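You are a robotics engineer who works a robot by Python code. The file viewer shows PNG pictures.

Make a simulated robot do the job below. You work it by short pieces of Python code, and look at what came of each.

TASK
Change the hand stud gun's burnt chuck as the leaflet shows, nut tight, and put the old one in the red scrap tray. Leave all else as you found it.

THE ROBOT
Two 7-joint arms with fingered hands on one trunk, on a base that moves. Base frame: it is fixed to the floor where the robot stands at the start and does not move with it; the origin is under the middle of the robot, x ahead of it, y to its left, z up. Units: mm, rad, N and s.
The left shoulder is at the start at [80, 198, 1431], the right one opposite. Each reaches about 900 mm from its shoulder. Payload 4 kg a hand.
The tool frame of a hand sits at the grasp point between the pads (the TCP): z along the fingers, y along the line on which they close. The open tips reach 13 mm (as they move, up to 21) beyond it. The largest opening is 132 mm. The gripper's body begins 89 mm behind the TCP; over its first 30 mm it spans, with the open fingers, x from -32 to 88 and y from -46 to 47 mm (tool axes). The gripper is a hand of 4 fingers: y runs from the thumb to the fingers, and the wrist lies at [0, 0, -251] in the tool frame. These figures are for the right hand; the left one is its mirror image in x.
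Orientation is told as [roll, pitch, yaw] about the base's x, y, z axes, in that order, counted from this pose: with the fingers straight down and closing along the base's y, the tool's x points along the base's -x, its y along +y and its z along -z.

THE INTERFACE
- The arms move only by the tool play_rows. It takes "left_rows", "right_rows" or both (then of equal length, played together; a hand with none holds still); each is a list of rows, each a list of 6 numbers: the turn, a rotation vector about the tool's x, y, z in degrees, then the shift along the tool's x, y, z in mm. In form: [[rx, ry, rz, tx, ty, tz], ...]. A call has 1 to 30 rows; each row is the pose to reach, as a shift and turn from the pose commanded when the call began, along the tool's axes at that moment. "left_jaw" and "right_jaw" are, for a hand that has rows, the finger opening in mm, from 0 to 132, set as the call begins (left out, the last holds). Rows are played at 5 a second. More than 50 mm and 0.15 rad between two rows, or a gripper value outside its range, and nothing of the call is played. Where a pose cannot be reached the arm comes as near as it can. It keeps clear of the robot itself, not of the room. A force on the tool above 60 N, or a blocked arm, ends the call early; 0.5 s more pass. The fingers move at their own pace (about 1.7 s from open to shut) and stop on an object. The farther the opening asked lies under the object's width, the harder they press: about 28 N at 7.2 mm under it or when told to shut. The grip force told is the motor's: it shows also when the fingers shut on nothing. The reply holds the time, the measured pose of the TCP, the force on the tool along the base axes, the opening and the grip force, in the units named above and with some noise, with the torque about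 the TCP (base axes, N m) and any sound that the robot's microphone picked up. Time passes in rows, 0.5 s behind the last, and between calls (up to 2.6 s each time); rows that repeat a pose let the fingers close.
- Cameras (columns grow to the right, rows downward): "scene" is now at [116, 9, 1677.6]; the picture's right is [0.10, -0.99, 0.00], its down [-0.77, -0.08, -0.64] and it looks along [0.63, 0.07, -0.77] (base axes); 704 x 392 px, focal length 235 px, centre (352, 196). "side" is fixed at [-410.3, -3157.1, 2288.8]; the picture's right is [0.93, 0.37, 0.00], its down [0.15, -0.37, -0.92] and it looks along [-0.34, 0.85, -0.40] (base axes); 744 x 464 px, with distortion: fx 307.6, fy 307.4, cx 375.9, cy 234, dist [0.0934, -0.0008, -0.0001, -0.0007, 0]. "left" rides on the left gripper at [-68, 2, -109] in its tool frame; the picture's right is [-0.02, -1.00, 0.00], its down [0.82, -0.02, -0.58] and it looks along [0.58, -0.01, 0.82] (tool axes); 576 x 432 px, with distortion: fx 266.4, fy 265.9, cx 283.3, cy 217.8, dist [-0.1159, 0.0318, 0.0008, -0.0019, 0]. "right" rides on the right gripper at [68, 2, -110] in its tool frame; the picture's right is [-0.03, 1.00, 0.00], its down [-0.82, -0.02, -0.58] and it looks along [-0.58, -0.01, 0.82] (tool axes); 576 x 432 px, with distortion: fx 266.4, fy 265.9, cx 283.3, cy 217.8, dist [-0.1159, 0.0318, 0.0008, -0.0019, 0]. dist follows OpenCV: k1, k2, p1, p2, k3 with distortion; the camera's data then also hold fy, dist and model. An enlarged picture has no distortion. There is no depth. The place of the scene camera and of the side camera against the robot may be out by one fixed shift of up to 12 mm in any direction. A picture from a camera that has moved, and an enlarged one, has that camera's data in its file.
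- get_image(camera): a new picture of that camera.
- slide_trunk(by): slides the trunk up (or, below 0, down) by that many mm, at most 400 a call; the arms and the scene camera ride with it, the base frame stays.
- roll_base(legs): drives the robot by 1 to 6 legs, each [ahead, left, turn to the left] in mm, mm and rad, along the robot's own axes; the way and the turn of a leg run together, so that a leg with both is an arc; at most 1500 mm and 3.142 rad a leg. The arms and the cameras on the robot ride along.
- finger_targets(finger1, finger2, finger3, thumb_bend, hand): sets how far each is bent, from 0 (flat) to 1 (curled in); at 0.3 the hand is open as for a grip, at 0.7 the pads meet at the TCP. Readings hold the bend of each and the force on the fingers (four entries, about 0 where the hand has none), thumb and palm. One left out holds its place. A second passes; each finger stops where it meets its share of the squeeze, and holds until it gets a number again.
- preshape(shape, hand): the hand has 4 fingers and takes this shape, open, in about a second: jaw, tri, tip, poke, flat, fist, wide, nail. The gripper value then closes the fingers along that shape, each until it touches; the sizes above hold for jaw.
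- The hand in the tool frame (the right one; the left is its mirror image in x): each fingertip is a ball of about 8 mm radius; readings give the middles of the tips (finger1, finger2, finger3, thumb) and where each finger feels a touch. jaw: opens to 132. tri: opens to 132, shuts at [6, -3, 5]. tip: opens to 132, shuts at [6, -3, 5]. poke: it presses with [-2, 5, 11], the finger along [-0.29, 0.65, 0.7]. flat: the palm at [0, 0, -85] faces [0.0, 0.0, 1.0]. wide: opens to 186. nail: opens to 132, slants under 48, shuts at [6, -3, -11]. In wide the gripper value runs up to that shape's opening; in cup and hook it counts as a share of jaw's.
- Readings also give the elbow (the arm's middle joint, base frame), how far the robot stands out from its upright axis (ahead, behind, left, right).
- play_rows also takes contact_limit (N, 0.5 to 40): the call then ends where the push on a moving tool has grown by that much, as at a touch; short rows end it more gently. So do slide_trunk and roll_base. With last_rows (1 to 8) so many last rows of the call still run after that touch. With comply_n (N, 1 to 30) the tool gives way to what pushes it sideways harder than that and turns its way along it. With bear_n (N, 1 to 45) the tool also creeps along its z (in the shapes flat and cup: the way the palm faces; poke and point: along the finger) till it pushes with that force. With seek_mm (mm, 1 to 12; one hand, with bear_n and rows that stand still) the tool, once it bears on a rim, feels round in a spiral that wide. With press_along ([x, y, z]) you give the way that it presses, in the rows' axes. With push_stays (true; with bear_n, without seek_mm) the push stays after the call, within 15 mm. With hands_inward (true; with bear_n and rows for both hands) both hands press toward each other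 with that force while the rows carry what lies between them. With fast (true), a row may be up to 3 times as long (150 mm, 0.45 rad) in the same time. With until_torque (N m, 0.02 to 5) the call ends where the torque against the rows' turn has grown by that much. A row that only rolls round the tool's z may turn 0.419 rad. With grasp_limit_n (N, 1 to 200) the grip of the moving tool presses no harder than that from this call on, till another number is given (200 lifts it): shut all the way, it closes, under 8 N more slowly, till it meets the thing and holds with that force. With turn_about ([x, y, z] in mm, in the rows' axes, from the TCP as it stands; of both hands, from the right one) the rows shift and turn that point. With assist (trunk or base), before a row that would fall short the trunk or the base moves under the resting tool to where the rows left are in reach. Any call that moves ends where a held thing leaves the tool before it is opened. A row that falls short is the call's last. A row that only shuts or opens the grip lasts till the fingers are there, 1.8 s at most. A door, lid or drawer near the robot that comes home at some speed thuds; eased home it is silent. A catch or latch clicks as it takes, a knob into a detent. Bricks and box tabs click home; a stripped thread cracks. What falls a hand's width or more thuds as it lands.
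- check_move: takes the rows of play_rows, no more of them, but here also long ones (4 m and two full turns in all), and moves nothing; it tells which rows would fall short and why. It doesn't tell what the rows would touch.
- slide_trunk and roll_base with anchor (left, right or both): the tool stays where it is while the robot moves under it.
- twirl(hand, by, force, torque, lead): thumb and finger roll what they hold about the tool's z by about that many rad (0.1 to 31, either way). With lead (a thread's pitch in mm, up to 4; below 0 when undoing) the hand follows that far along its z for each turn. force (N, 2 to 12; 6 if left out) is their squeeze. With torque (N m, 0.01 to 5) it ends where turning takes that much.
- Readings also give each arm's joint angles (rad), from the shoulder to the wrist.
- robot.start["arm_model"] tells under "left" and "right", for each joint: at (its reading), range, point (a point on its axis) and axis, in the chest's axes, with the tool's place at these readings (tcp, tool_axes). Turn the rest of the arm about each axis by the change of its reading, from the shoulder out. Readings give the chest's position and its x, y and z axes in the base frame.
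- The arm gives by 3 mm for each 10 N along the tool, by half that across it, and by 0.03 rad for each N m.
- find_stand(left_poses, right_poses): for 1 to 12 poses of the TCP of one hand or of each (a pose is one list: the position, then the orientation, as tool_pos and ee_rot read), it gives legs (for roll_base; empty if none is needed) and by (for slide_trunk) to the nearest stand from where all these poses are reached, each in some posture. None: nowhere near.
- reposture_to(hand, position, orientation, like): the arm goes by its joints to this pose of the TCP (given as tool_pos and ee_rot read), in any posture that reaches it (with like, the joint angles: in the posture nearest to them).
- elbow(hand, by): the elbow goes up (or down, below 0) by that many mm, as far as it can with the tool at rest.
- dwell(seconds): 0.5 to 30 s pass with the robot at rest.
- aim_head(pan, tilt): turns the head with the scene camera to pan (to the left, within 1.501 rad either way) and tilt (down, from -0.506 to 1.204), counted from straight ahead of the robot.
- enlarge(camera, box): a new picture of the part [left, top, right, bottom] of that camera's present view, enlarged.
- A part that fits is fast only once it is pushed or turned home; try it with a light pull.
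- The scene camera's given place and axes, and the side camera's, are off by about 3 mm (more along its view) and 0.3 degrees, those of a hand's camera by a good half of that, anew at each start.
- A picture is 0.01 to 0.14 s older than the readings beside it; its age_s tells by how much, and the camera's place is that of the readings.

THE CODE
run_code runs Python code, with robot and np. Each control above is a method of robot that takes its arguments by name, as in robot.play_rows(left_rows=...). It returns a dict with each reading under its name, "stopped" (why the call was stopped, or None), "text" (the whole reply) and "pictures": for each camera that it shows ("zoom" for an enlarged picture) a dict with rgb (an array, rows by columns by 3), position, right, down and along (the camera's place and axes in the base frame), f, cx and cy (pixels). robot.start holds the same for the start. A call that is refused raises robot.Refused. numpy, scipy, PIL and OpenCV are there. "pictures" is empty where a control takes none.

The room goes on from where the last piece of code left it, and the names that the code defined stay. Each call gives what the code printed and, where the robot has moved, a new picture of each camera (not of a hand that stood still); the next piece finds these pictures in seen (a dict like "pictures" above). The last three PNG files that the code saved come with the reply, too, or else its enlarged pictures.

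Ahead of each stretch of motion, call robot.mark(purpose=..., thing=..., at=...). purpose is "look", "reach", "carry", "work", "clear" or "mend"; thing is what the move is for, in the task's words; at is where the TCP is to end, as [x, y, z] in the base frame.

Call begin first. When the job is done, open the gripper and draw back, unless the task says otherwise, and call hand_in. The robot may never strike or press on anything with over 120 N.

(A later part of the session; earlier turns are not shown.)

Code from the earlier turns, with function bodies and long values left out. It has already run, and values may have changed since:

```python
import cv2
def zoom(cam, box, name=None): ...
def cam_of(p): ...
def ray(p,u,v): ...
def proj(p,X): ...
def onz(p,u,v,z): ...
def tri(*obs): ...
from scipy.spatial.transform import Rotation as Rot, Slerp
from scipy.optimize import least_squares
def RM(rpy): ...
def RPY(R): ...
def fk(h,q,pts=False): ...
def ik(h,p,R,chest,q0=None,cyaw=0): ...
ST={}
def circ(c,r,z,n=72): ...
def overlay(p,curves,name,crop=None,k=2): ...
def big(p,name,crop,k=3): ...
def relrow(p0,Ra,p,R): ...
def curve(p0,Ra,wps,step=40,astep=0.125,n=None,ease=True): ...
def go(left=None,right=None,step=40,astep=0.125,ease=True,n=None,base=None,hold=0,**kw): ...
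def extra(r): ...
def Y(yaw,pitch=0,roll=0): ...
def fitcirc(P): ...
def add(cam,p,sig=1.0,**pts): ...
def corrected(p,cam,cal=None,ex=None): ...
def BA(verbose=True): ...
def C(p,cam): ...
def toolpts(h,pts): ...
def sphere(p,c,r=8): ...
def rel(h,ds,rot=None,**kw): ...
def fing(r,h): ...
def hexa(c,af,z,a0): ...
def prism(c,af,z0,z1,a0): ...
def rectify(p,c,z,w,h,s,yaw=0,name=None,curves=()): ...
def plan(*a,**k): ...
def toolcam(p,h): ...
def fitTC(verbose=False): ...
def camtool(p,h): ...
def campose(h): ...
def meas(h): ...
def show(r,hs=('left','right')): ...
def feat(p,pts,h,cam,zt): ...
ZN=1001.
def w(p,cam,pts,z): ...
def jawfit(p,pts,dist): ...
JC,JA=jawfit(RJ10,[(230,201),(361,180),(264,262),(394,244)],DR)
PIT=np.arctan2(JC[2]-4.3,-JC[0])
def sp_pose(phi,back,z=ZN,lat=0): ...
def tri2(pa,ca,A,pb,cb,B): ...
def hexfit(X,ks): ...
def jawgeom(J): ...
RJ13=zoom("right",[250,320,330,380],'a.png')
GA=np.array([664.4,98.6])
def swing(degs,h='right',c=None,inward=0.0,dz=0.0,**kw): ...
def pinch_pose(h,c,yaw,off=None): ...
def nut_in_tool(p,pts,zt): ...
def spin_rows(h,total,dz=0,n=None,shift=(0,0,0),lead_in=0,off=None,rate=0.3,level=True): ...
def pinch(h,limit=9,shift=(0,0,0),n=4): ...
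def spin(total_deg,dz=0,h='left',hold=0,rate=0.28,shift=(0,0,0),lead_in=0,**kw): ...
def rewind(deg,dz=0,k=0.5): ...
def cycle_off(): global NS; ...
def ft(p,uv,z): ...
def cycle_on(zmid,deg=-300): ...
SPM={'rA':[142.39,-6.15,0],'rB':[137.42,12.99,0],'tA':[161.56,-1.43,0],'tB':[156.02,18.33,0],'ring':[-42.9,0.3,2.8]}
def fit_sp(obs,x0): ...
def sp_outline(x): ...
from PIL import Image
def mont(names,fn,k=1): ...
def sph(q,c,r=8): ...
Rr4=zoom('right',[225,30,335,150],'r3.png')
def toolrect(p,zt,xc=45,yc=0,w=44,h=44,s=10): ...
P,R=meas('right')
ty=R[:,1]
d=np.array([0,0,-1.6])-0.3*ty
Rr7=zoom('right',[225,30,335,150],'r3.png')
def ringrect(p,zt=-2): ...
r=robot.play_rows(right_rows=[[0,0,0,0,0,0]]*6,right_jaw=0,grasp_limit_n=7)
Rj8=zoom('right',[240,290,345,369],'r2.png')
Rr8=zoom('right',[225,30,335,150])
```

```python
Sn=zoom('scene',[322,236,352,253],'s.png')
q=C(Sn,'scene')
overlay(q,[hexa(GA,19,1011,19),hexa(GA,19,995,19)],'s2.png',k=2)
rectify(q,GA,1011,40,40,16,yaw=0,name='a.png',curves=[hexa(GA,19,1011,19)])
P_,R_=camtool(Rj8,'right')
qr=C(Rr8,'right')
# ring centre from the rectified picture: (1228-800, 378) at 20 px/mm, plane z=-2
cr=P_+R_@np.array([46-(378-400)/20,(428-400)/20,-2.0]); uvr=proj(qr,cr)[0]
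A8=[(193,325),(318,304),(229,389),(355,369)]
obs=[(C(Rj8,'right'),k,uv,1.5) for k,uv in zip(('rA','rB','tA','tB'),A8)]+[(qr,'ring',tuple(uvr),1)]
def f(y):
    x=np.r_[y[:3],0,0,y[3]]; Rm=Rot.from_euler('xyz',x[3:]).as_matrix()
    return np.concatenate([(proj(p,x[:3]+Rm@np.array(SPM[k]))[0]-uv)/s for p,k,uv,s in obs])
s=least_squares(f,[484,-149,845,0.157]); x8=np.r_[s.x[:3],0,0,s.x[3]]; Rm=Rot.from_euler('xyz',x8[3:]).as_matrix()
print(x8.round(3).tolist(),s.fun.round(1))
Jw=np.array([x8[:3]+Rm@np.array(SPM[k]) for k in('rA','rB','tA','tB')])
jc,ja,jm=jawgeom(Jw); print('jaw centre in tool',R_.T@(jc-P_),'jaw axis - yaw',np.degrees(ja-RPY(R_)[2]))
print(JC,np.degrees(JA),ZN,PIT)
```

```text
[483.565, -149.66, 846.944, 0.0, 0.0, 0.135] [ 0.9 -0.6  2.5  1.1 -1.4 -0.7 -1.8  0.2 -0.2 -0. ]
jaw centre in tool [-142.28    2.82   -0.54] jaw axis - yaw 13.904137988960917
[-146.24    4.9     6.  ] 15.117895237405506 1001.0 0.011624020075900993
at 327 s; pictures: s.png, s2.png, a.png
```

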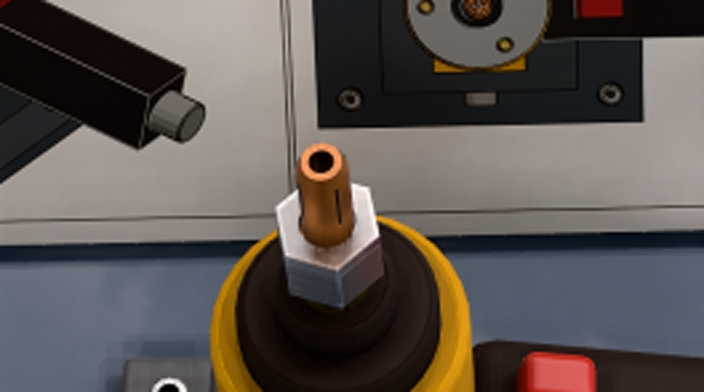

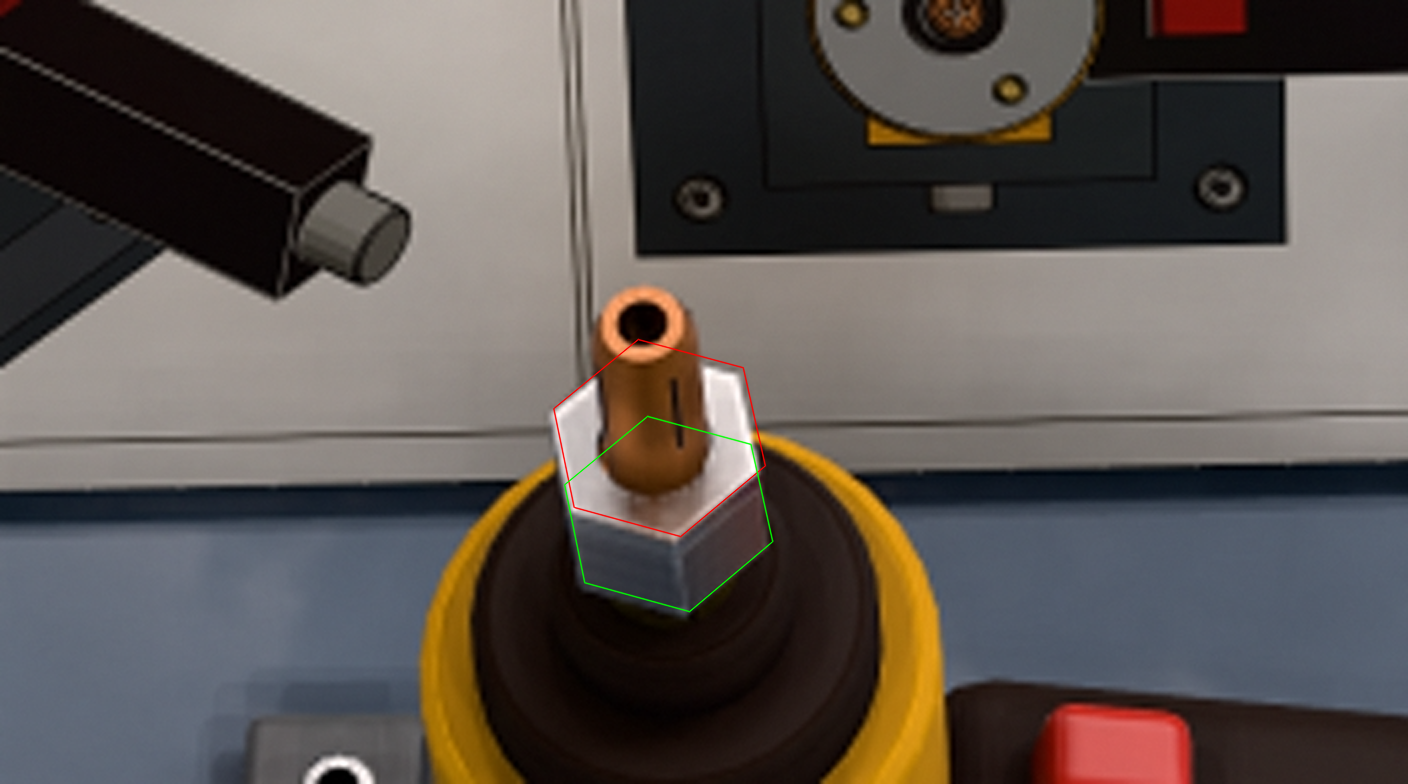

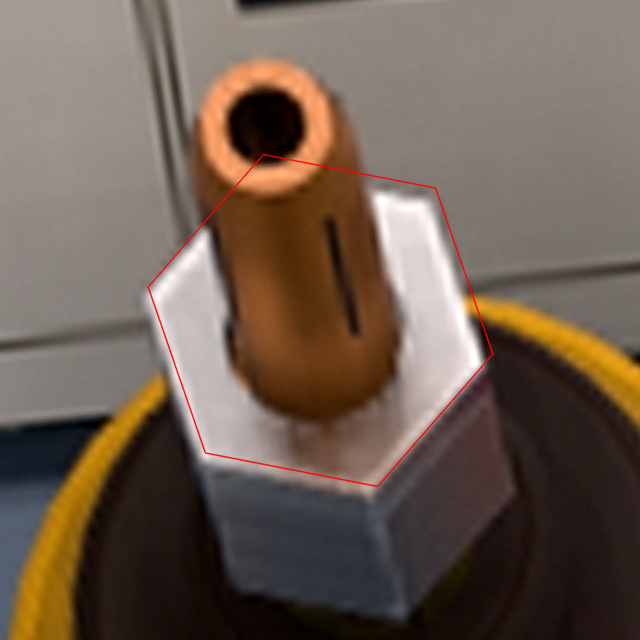

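```python
JC=np.array([-142.3,2.8,6.5]); JA=np.radians(13.9); PIT=0.012
phi=np.radians(78.7)
def sp_pose2(phi,back,z,lat=0):
    R=Y(phi-JA)@Rot.from_rotvec([0,-PIT,0]).as_matrix(); u=np.array([np.cos(phi),np.sin(phi),0]); v=np.array([-np.sin(phi),np.cos(phi),0])
    return np.r_[GA,z]-back*u+lat*v-R@JC,R
Pe,Re=sp_pose2(phi,30,1003.5); print(Pe,RPY(Re),'jaw z offset',(Re@JC)[2])
P,R=meas('right')
Pm,Rm_=sp_pose2(phi,62,1003.5)
wps=[(P+[0,0,14],R),(P+[6,0,70],Y(0.2)),(np.array([520,-135,975.]),Y(0.5)),(Pm,Re),(Pe,Re)]
rows=plan(None,wps,20,0.09,True,None,None)
rows['right_rows']=[[0,0,0,0,0,0],[0,0,0,0,0,-1.5],[0,0,0,0,0,-4.5]]+rows['right_rows']
print(len(rows['right_rows']),robot.check_move(**rows)['text'][:100])
for row in rows['right_rows']:
    Rr_=R@Rot.from_rotvec(np.radians(row[:3])).as_matrix(); Pp=P+R@np.array(row[3:])
    print(Pp.round(0),(Pp+Rr_@np.array([-156,3,10])).round(0))
```

```text
[ 600.44  -60.83 1008.29] [ 0.   -0.01  1.13] jaw z offset -4.791972987720901
20 every row is in reach
right fingertips at the last pose, as now bent (base frame): [[581.0, -70.0, 1
[ 488. -150.  848.] [ 642. -123.  836.]
[ 488. -150.  850.] [ 642. -123.  838.]
[ 488. -150.  853.] [ 642. -123.  841.]
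[ 488. -150.  858.] [ 642. -123.  846.]
[ 489. -150.  877.] [ 642. -121.  866.]
[ 491. -150.  897.] [ 644. -118.  886.]
[ 494. -150.  916.] [ 646. -116.  906.]
[ 498. -148.  934.] [ 648. -103.  924.]
[ 505. -144.  952.] [650. -86. 942.]
[ 514. -139.  968.] [653. -69. 958.]
[ 523. -134.  978.] [656. -52. 968.]
[ 532. -129.  984.] [658. -36. 975.]
[ 544. -125.  991.] [661. -21. 981.]
[ 557. -119.  996.] [664.  -6. 987.]
[ 569. -113. 1001.] [666.   9. 993.]
[ 581. -107. 1005.] [667.  24. 997.]
[ 590.  -99. 1008.] [664.  38. 999.]
[ 595.  -89. 1008.] [ 659.   53. 1000.]
[ 600.  -70. 1008.] [ 663.   72. 1000.]
[ 600.  -61. 1008.] [ 664.   82. 1000.]
at 327 s; pictures: scene, side
```

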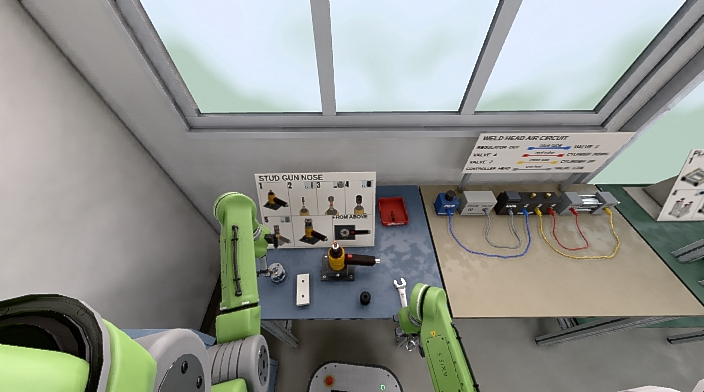

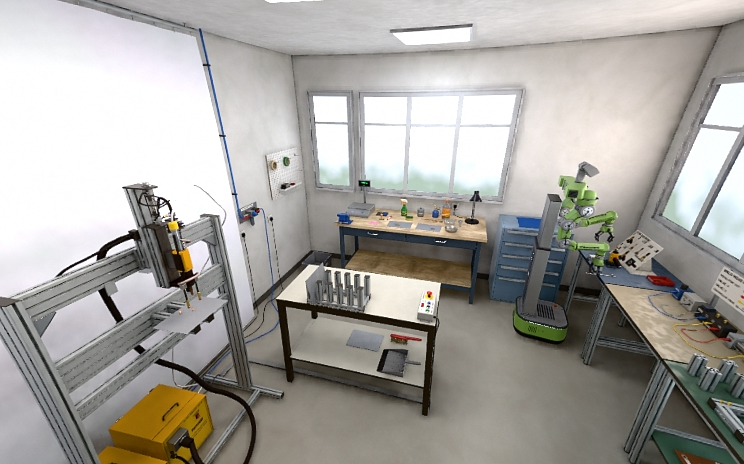

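```python
robot.mark(purpose='carry',thing='spanner',at=[float(v) for v in Pe])
r=robot.play_rows(right_rows=[[0,0,0,0,0,z] for z in (0,-1.5,-5,-11,-18,-24)],right_jaw=0,grasp_limit_n=10); fing(r,'right'); extra(r)
ST.update({k:r[k] for k in ('right_tool_pos','right_ee_rot')})
T_=r.get('right_touch'); ok=T_ is not None and all(t is not None and 2.5<t[2]<8 for t in T_) and r['stopped'] is None
print(ok,r['right_tool_pos'])
if ok:
    P,R=meas('right')
    r=go(right=[(P+[5,0,60],Y(0.2)),(np.array([518,-136,988.]),Y(0.48)),(Pm,Re),(Pe,Re)],step=20,astep=0.09); fing(r,'right')
Rn1=zoom('right',[250,325,330,385],'r.png')
Sn1=zoom('scene',[318,232,366,268],'s.png')
```

```text
tips [[18.8, 14.9, 4.9], [-17.6, 14.2, 6.5], [-19.3, -13.6, 6.3], [18.9, -13.3, 4.6]] ff [9.0, 9.5, 9.1, 0.0, 9.5, 0.0] {'right_touch': [[17.8, 8.8, 5.5], [-17.8, 9.4, 5.7], [-19.0, -8.7, 6.4], [19.1, -8.4, 5.4]]}
  >> right joints allow a turn about the tool's z of: [2.094, -4.014]
True [489.8, -148.5, 873.7]
stopped: None t 332.2
right pos [600.5, -60.4, 1008.7] rot [0.0, -0.007, 1.132] F [0.7, -1.0, -2.4] M [-0.09, 0.04, 0.0] open 12.5 grip 10.3
   avg-pose [ 600.36  -61.35 1008.65] [-0.0013, -0.0057, 1.1327] meanF None
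  >> right joints allow a turn about the tool's z of: [3.316, -2.967]
 tips [[18.8, 14.9, 4.9], [-17.6, 14.2, 6.5], [-19.3, -13.6, 6.3], [18.9, -13.3, 4.6]] ff [8.8, 9.8, 9.7, 0.0, 9.0, 0.0] {'right_touch': [[18.1, 9.1, 5.8], [-17.9, 8.3, 5.5], [-19.1, -9.1, 5.7], [19.3, -8.0, 5.3]]}
at 332 s; pictures: scene, right, side, r.png, s.png
```

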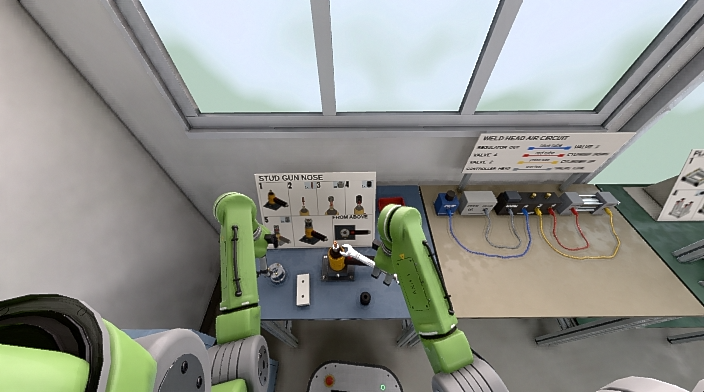

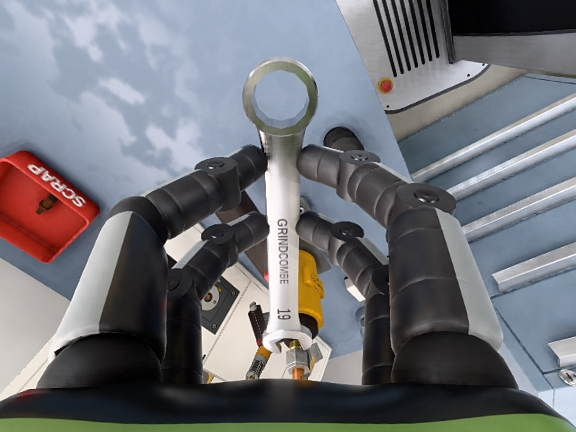

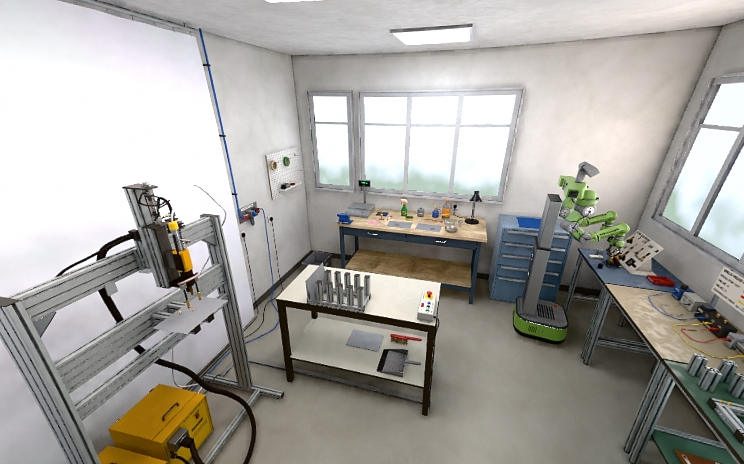

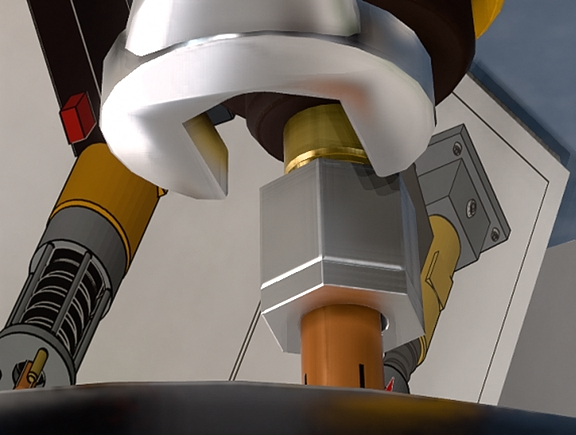

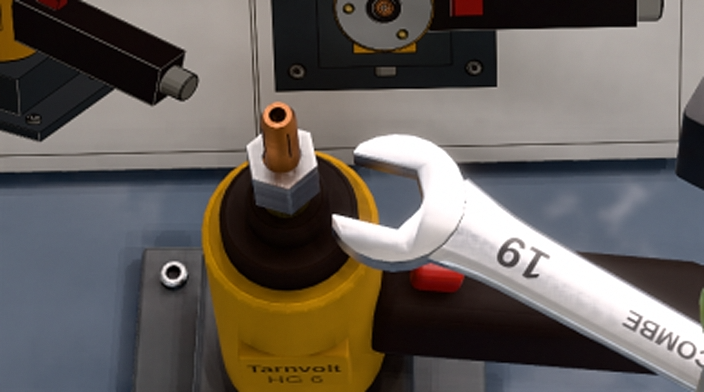

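```python
J=tri2(Rn1,'right',[(181,123),(340,100),(226,196),(378,175)],Sn1,'scene',[(418,168),(397,229),(354,152),(333,216)])
N=tri2(Rn1,'right',[(261,313),(323,284),(405,293),(423,338)],Sn1,'scene',[(311,134),(317,165),(287,188),(251,180)])
nc,na,af=hexfit(N,[1,0,-1,-2]); jc,ja,jm=jawgeom(J)
print('nut',nc,np.degrees(na),af,N[:,2].mean()); print('jaw',jc,np.degrees(ja),jm)
U=np.array([np.cos(na+np.pi),np.sin(na+np.pi),0]); V=np.array([-U[1],U[0],0])
d=np.r_[nc,0]-jc; print('along',d@U,'lat',d@V,'tips lat',[(np.r_[nc,0]-j)@V for j in J])
# hand camera only, on planes
q=C(Rn1,'right')
for zz in (1004,1006):
    Jh=np.array([onz(q,u,v,zz) for u,v in [(181,123),(340,100),(226,196),(378,175)]]); print(zz,[(round((j-np.r_[nc,0])@U,1),round((j-np.r_[nc,0])@V,2)) for j in Jh])
Nh=np.array([onz(q,u,v,N[:,2].mean()) for u,v in [(261,313),(323,284),(405,293),(423,338),(282,350)]]); print(hexfit(Nh,[1,0,-1,-2,2]))
Rn1b=zoom('right',[250,325,330,385],'r.png')
```

```text
[ 667.47   59.92 1002.7 ] 0.07
   [ 647.96   63.84 1002.65] 0.02
   [ 671.06   79.12 1002.05] 0.13
   [ 650.88   82.58 1002.11] 0.34
   [ 671.57   91.25 1010.99] 0.39
   [ 661.74   88.29 1010.81] 0.12
   [ 653.89   95.93 1010.4 ] 0.04
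   [ 655.51  106.39 1011.14] 0.48
nut [663.86  98.9 ] -102.82876471394104 18.747265142122643 1010.8347710418906
jaw [ 658.81   68.29 1002.67] 80.24974360097991 [ 659.34   71.37 1002.38]
along 30.967653092304452 lat 1.8731478061044637 tips lat [np.float64(12.168234586787301), np.float64(-7.723783628136518), np.float64(11.412436924557092), np.float64(-9.03496392995681)]
1004 [(np.float64(-39.6), np.float64(-11.45)), (np.float64(-40.1), np.float64(8.17)), (np.float64(-21.5), np.float64(-10.32)), (np.float64(-22.1), np.float64(9.26))]
1006 [(np.float64(-43.1), np.float64(-10.46)), (np.float64(-43.6), np.float64(8.81)), (np.float64(-25.4), np.float64(-9.36)), (np.float64(-25.9), np.float64(9.88))]
(array([664.15,  99.16]), np.float64(-1.787440129480625), np.float64(19.14835928495001))
at 332 s; pictures: r.png
```

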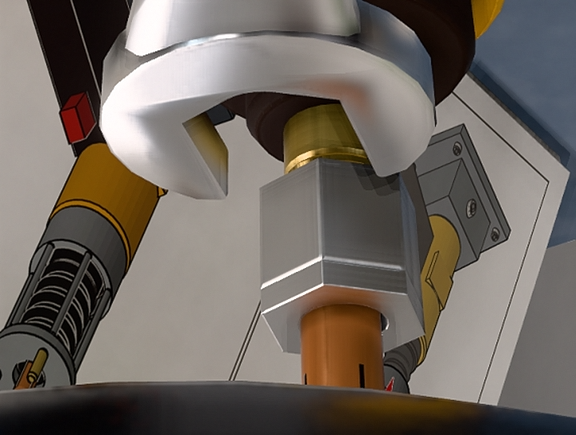

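```python
phi=np.radians(77.6); U=np.array([np.cos(phi),np.sin(phi),0]); V=np.array([-U[1],U[0],0]); Z=np.array([0,0,1.])
NCc=np.array([664.0,99.03,0])
P,R=camtool(Rn1,'right')
Q=Rot.from_rotvec((phi-ja)*Z).as_matrix()@Rot.from_rotvec(-0.018*V).as_matrix()
jt=NCc-22.5*U+Z*1007.0
Pt_=jt+Q@(P-jc); dP=Pt_-P; rv=Rot.from_matrix(Q).as_rotvec(); print(dP,rv)
robot.mark(purpose='carry',thing='spanner',at=[float(v) for v in Pt_])
r=rel('right',[dP*k for k in (0.2,0.55,0.85,1,1)],rot=[rv*k for k in (0.2,0.55,0.85,1,1)]); fing(r,'right')
Rn2=zoom('right',[250,325,330,385],'r.png')
Sn2=zoom('scene',[322,236,358,256],'s.png')
```

```text
[-5.64 11.53  1.8 ] [ 0.02 -0.   -0.05]
stopped: None t 333.7
right pos [595.5, -49.0, 1010.3] rot [0.006, -0.027, 1.089] F [-0.3, 0.2, -2.3] M [-0.07, 0.04, 0.03] open 12.5 grip 10.1
   avg-pose [ 595.95  -49.35 1009.74] [0.0051, -0.0271, 1.088] meanF None
  >> right joints allow a turn about the tool's z of: [3.316, -3.142]
 tips [[18.8, 14.9, 4.9], [-17.6, 14.2, 6.5], [-19.3, -13.6, 6.3], [18.9, -13.3, 4.6]] ff [8.8, 9.8, 9.6, 0.1, 8.9, 0.0] {'right_touch': [[17.7, 9.0, 5.4], [-18.0, 8.7, 6.4], [-19.5, -9.4, 6.3], [18.9, -8.0, 4.7]]}
at 334 s; pictures: scene, right, side, r.png, s.png
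```

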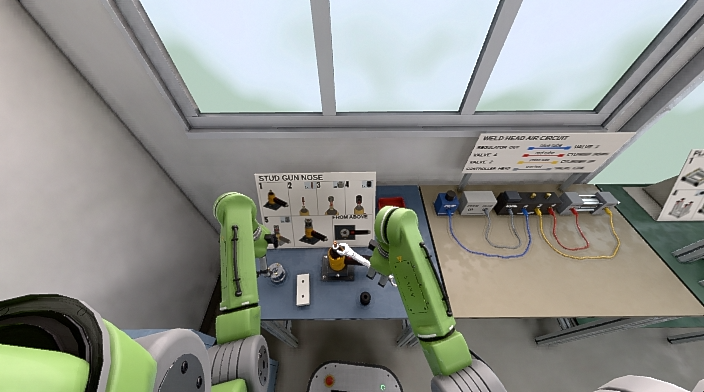

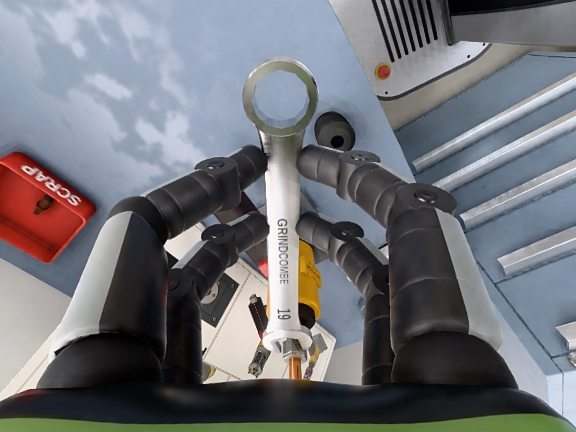

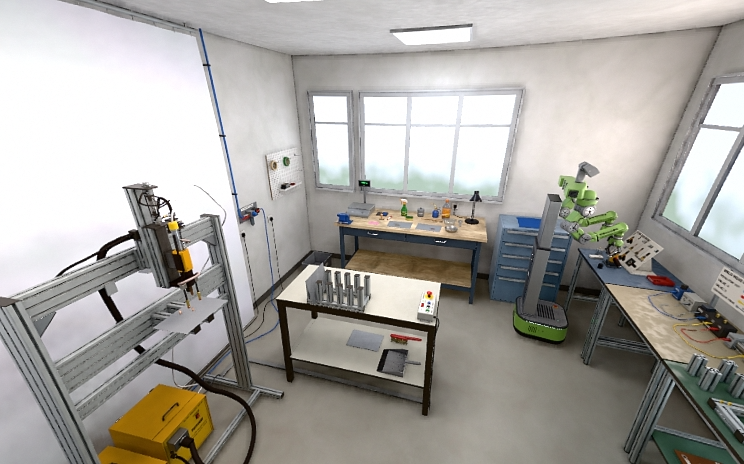

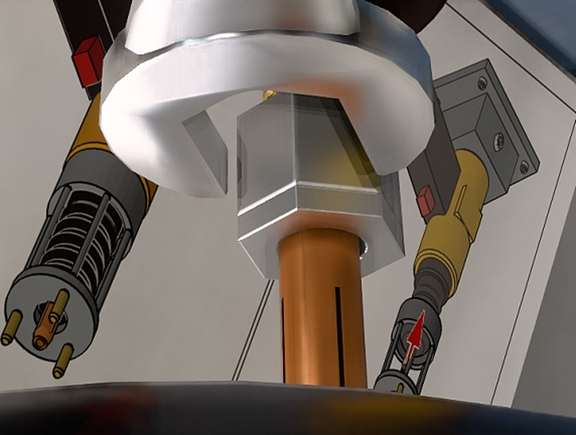

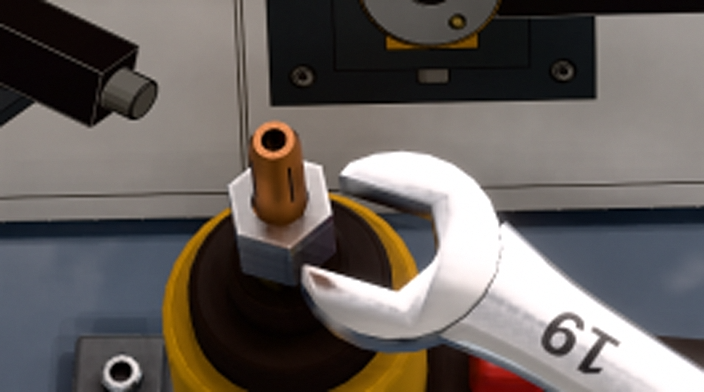

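```python
J=tri2(Rn2,'right',[(181,122),(340,98),(226,194.5),(378,174)],Sn2,'scene',[(433,208),(396,292),(340,175),(304,265)])
N=tri2(Rn2,'right',[(238,239),(296,209),(382,217),(404,256)],Sn2,'scene',[(322,166),(331,213),(290,247),(237,236)])
nc,na,af=hexfit(N,[1,0,-1,-2]); jc,ja,jm=jawgeom(J)
print('nut',nc,np.degrees(na),af,N[:,2].mean()); print('jaw',jc,np.degrees(ja),jm)
d=np.r_[nc,0]-jc; print('along',d@U,'lat',d@V,'tips lat',[round((j-np.r_[nc,0])@V,2) for j in J],[round((j-np.r_[nc,0])@U,2) for j in J])
q=C(Rn2,'right')
Nh=np.array([onz(q,u,v,N[:,2].mean()) for u,v in [(238,239),(296,209),(382,217),(404,256),(265,278)]]); nc2,na2,af2=hexfit(Nh,[1,0,-1,-2,2]); print(nc2,np.degrees(na2),af2)
print('nut corners lat',[round((j-np.r_[nc2,0])@V,2) for j in Nh])
Jh=np.array([onz(q,u,v,zz) for (u,v),zz in zip([(181,122),(340,98),(226,194.5),(378,174)],[J[:2,2].mean()]*2+[J[2:,2].mean()]*2)]); print([(round((j-np.r_[nc2,0])@U,1),round((j-np.r_[nc2,0])@V,2)) for j in Jh])
```

```text
[ 668.11   69.1  1006.17] 0.9
   [ 649.43   74.34 1005.85] 0.58
   [ 673.19   88.43 1005.83] 0.43
   [ 653.44   92.87 1006.  ] 0.68
   [ 672.99   91.7  1009.94] 0.72
   [ 663.05   88.63 1009.81] 0.67
   [ 654.77   95.65 1009.97] 0.46
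   [ 656.5   106.21 1010.  ] 0.82
nut [664.9   99.08] -101.0063222443157 18.735323695806564 1009.9291549570205
jaw [ 660.29   78.04 1006.01] 76.48918806038348 [ 661.04   81.19 1005.96]
along 21.53891958368965 lat 0.012762172115379085 tips lat [np.float64(-9.57), np.float64(9.8), np.float64(-10.39), np.float64(9.86)] [np.float64(-28.59), np.float64(-27.48), np.float64(-8.62), np.float64(-8.53)]
[665.8  99.6] -101.14046334660023 19.08460130444373
nut corners lat [np.float64(-9.56), np.float64(-0.36), np.float64(9.4), np.float64(9.58), np.float64(-9.31)]
[(np.float64(-28.4), np.float64(-9.94)), (np.float64(-28.0), np.float64(10.01)), (np.float64(-9.2), np.float64(-10.07)), (np.float64(-8.5), np.float64(9.85))]
at 334 s; pictures: none, as the robot has not moved
```

```python
P,R=meas('right'); Us=np.array([np.cos(np.radians(78)),np.sin(np.radians(78)),0])
robot.mark(purpose='carry',thing='spanner',at=[float(v) for v in P+21.5*Us])
P_pre=P.copy()
r=rel('right',[Us*k for k in (1.5,3.5,6,9,12.5,16,19,21,21.5)],contact_limit=3.5); fing(r,'right')
P,R=meas('right'); print('advanced',(P-P_pre)@Us)
Rn3=zoom('right',[250,325,330,385],'r.png')
Sn3=zoom('scene',[322,236,358,256],'s.png')
```

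```text
stopped: None t 335.8
right pos [599.7, -27.3, 1009.4] rot [0.006, -0.027, 1.089] F [-0.2, -2.4, -2.0] M [-0.11, 0.04, -0.04] open 12.5 grip 10.3
   avg-pose [ 598.77  -27.52 1009.19] [0.0054, -0.0272, 1.0882] meanF None
  >> right joints allow a turn about the tool's z of: [3.316, -3.142]
 tips [[18.8, 14.9, 4.9], [-17.6, 14.2, 6.5], [-19.3, -13.6, 6.3], [18.9, -13.3, 4.6]] ff [9.2, 9.4, 10.2, 0.0, 8.7, 0.1] {'right_touch': [[18.8, 9.1, 5.4], [-18.0, 8.0, 6.1], [-19.5, -9.2, 5.5], [19.1, -8.6, 5.1]]}
advanced 21.935597131154825
at 336 s; pictures: scene, right, side, r.png, s.png
```

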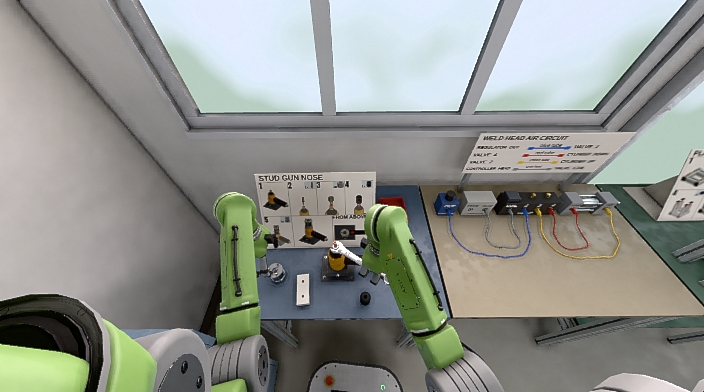

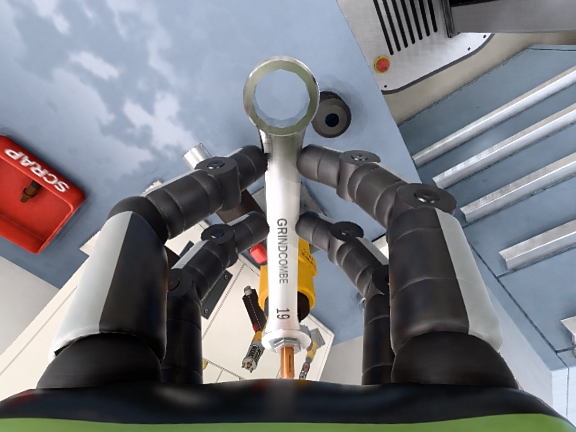

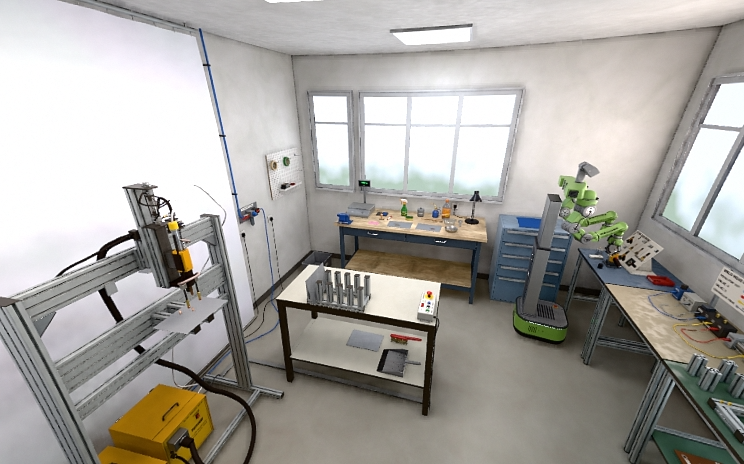

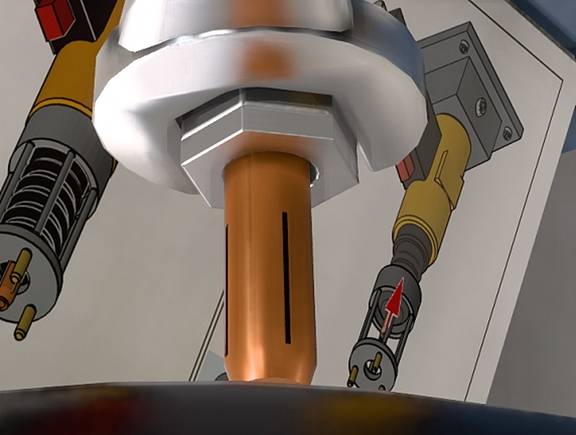

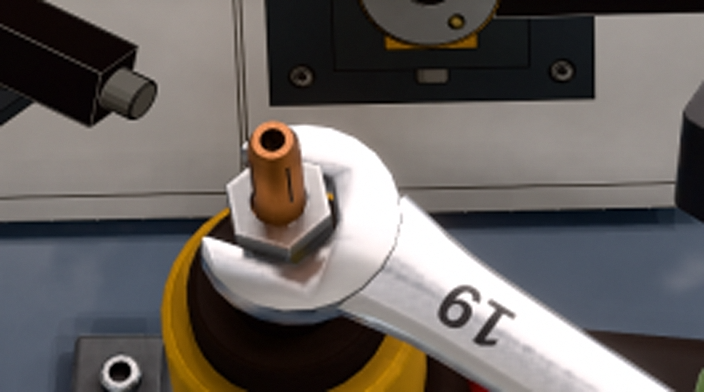

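```python
GA=np.array([664.5,98.8])
P,R=meas('right'); P_on,R_on=P.copy(),R.copy()
Q=Rot.from_euler('z',-24,degrees=True).as_matrix(); c3=np.r_[GA,P[2]]
robot.mark(purpose='work',thing='nut',at=[float(v) for v in c3+Q@(P-c3)])
r=swing([-1,-2.5]+list(np.arange(-4.5,-26.1,-1.8)),contact_limit=10)
P,R=meas('right'); print('hand turned',np.degrees(RPY(R)[2]-RPY(R_on)[2]))
Rn4=zoom('right',[250,325,330,385],'r.png')
Sn4=zoom('scene',[322,236,358,256],'s.png')
```

```text
stopped: stopped in row 14 (right hand): the force on the tool changed by as much as was asked; the commanded pose now lies on the row's line, as far along as the tool got t 339.3
right pos [557.7, 4.9, 1009.4] rot [-0.004, -0.027, 0.692] F [4.3, -4.3, -2.9] M [-0.16, 0.07, 0.07] open 11.3 grip 9.8
   avg-pose [ 557.66    4.39 1009.47] [-0.0062, -0.0266, 0.6918] meanF None
  >> right joints allow a turn about the tool's z of: [2.793, -3.665]
  >> stopped in row 14 (right hand): the force on the tool changed by as much as was asked; the commanded pose now lies on the row's line, as far along as the tool got
 tips [[18.2, 13.1, 3.9], [-18.0, 14.1, 4.6], [-18.0, -14.5, 5.5], [18.0, -15.2, 5.6]] ff [6.7, 9.2, 10.8, 0.0, 10.6, 0.0] {'right_touch': [[18.0, 8.1, 4.3], [-19.4, 8.1, 6.3], [-17.6, -10.1, 6.1], [17.5, -10.4, 5.7]]}
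torque on hand about nut axis 0.94
hand turned -22.710148970794332
at 339 s; pictures: scene, right, side, r.png, s.png
```

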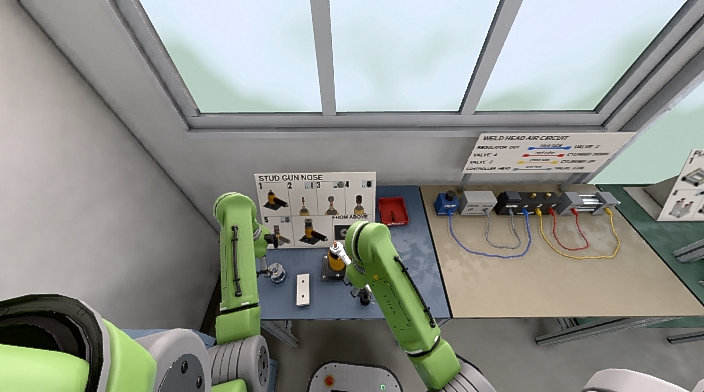

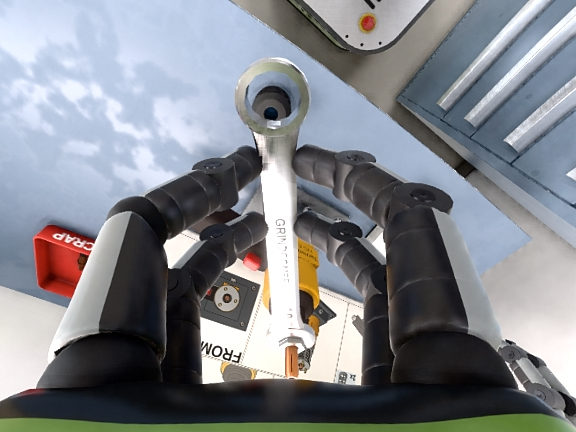

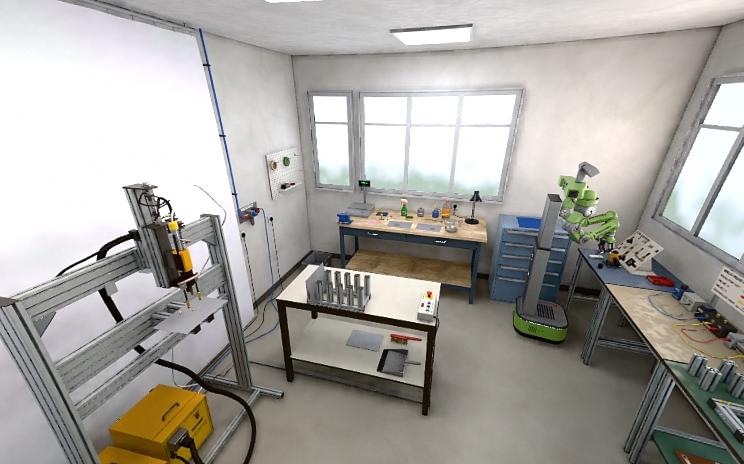

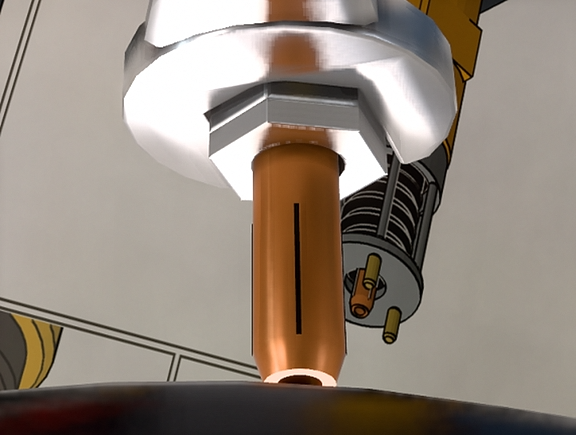

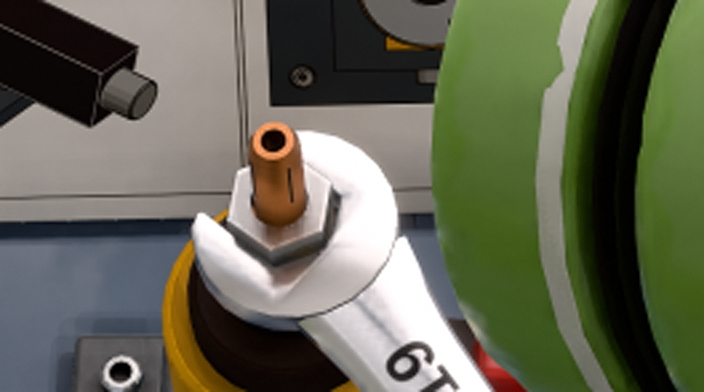

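```python
def nutang(p,pts,ks,cam='scene',z=1010.3):
    q=C(p,cam); X=np.array([onz(q,u,v,z) for u,v in pts]); c,a,af=hexfit(X,ks); return c.round(2),round(np.degrees(a)%60,2),round(af,2)
print(nutang(Sn4,[(238,170),(229,219),(272,250),(324,231),(333,182)],[0,1,2,3,4]))
print(nutang(Sn3,[(229,184),(237,236),(290,247),(331,213),(322,166)],[0,1,2,3,4]))
print(nutang(Rn4,[(209,155),(266,121),(359,129),(386,174),(238,198)],[1,0,-1,-2,2],'right'))
print(nutang(Rn3,[(181,165),(242,130),(333,138),(358,181),(209,207)],[1,0,-1,-2,2],'right'))
print(nutang(RJ13,[(1350-1152,664-435),(1415-1152,632-435),(1504-1152,639-435),(1527-1152,684-435),(1378-1152,710-435)],[1,0,-1,-2,2],'right'))
print(leaf if 'leaf' in globals() else '')
```

```text
(array([664.1 ,  98.28]), np.float64(57.94), np.float64(18.76))
(array([664.08,  98.72]), np.float64(18.63), np.float64(18.62))
(array([664.09,  98.44]), np.float64(57.74), np.float64(19.05))
(array([663.14, 100.23]), np.float64(19.47), np.float64(19.11))
(array([664.23,  99.33]), np.float64(8.0), np.float64(19.26))
at 339 s; pictures: none, as the robot has not moved
```

```python
P,R=meas('right'); Q=Rot.from_euler('z',-4,degrees=True).as_matrix(); c3=np.r_[GA,P[2]]
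robot.mark(purpose='work',thing='nut',at=[float(v) for v in c3+Q@(P-c3)])
def nut_torque(r):
    P,R=meas('right'); F=np.array(r.get('right_mean force') or r['right_ft_force']); M=np.array(r['right_moment'])
    return float(M[2]+np.cross((P-np.r_[GA,P[2]])/1000,F)[2])
TP_=[]
for i in range(4):
    r=swing([-0.7,-1.4,-1.4,-1.4],grasp_limit_n=11.5)
    tq=nut_torque(r); pz=zoom('scene',[322,236,358,256]); TP_.append(pz); print('step',i,'torque',round(tq,2),'hand',round(np.degrees(RPY(meas('right')[1])[2]-RPY(R_on)[2]),1))
    if tq>1.75 or r['stopped']: break
Rn5=zoom('right',[250,325,330,385],'r.png')
Image.fromarray(np.hstack([p['rgb'][100:330,170:420] for p in [Sn4]+TP_])).save('s.png')
```

```text
stopped: None t 340.1
right pos [557.5, 5.3, 1010.0] rot [-0.001, -0.031, 0.673] F [5.7, -6.9, -1.8] M [-0.1, 0.02, 0.15] open 11.8 grip 10.9
   avg-pose [ 556.52    4.86 1009.11] [-0.0009, -0.0293, 0.6727] meanF [5.16, -6.84, -1.38]
  >> right joints allow a turn about the tool's z of: [2.618, -3.665]
 tips [[18.1, 12.7, 3.7], [-18.0, 14.0, 6.1], [-18.0, -14.5, 5.5], [19.5, -15.4, 5.8]] ff [6.8, 10.1, 12.5, 0.1, 13.7, 0.1] {'right_touch': [[17.7, 6.7, 3.3], [-19.0, 7.8, 5.0], [-17.9, -9.3, 6.1], [19.0, -10.2, 6.2]]}
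torque on hand about nut axis 1.43
step 0 torque 1.37 hand -23.8
stopped: None t 341.0
right pos [556.1, 5.8, 1008.1] rot [-0.001, -0.033, 0.653] F [9.0, -10.5, -1.8] M [-0.17, -0.02, 0.21] open 12.9 grip 11.2
   avg-pose [ 556.05    5.22 1008.38] [-0.0021, -0.0333, 0.6534] meanF [9.25, -9.73, -1.22]
  >> right joints allow a turn about the tool's z of: [2.618, -3.665]
 tips [[18.1, 12.7, 3.7], [-18.2, 14.0, 5.0], [-18.0, -14.5, 5.5], [18.3, -15.8, 5.7]] ff [5.3, 9.4, 13.6, 0.0, 15.0, 0.0] {'right_touch': [[17.8, 6.3, 4.2], [-18.7, 7.6, 4.7], [-18.1, -10.7, 5.8], [19.0, -11.0, 5.6]]}
torque on hand about nut axis 2.19
step 1 torque 2.13 hand -24.9
at 341 s; pictures: scene, side, r.png, s.png
```

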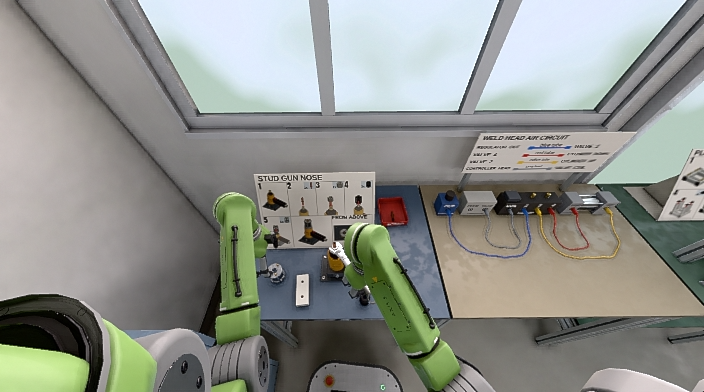

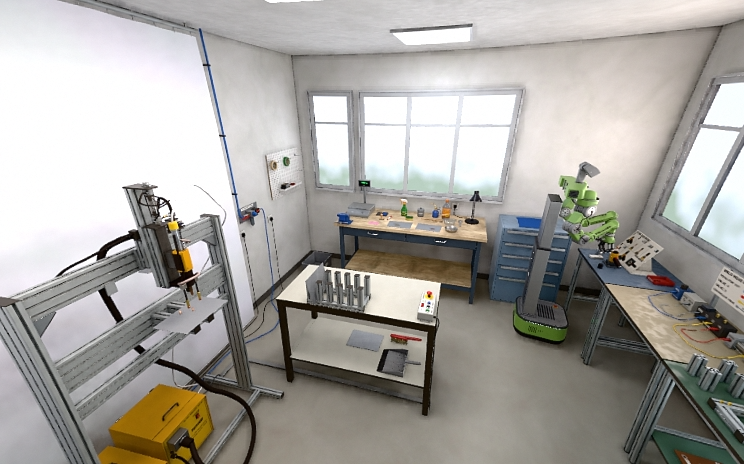

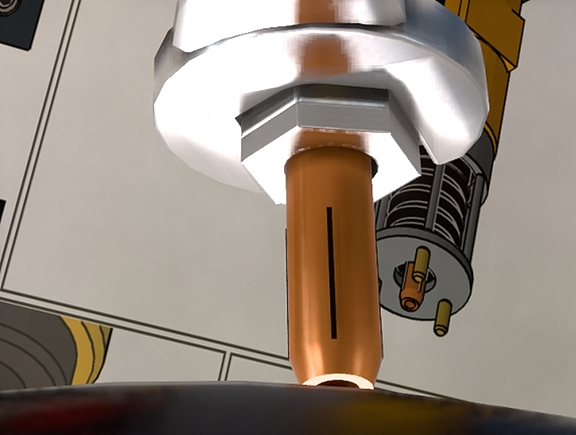

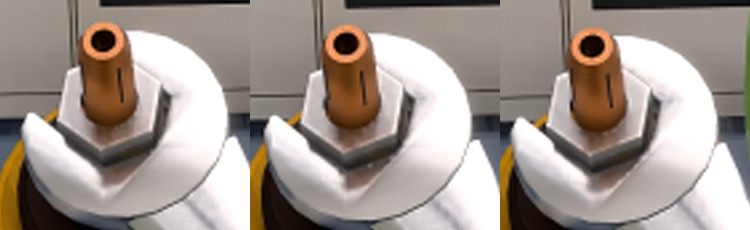

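```python
print(nutang(Rn5,[(241,159),(298,126),(391,132),(421,175),(275,203)],[1,0,-1,-2,2],'right'))
P,R=meas('right'); Q=Rot.from_euler('z',5.5,degrees=True).as_matrix(); c3=np.r_[GA,P[2]]
robot.mark(purpose='clear',thing='nut',at=[float(v) for v in c3+Q@(P-c3)])
r=swing([1.5,3.5,5.2,6.0,6.0],grasp_limit_n=10.5)
print('hand',np.degrees(RPY(meas('right')[1])[2]-RPY(R_on)[2]))
Rn6=zoom('right',[250,325,330,385],'r.png')
Sn6=zoom('scene',[322,236,358,256],'s.png')
```

```text
(array([664.51,  99.19]), np.float64(57.6), np.float64(19.22))
stopped: None t 342.2
right pos [563.0, -1.0, 1008.4] rot [0.005, -0.029, 0.752] F [-1.4, -1.3, -1.5] M [-0.03, 0.07, 0.05] open 11.9 grip 10.1
   avg-pose [ 563.11   -1.04 1008.15] [0.0028, -0.0289, 0.7523] meanF None
  >> right joints allow a turn about the tool's z of: [2.793, -3.665]
 tips [[16.9, 15.1, 4.7], [-18.3, 15.1, 6.5], [-18.6, -14.7, 5.4], [19.0, -12.6, 5.0]] ff [8.3, 11.6, 10.3, 0.1, 9.5, 0.1] {'right_touch': [[16.7, 8.7, 5.0], [-18.4, 9.0, 6.0], [-18.7, -9.4, 5.0], [17.8, -8.5, 4.6]]}
torque on hand about nut axis 0.04
hand -19.24678519388376
at 342 s; pictures: scene, right, side, r.png, s.png
```

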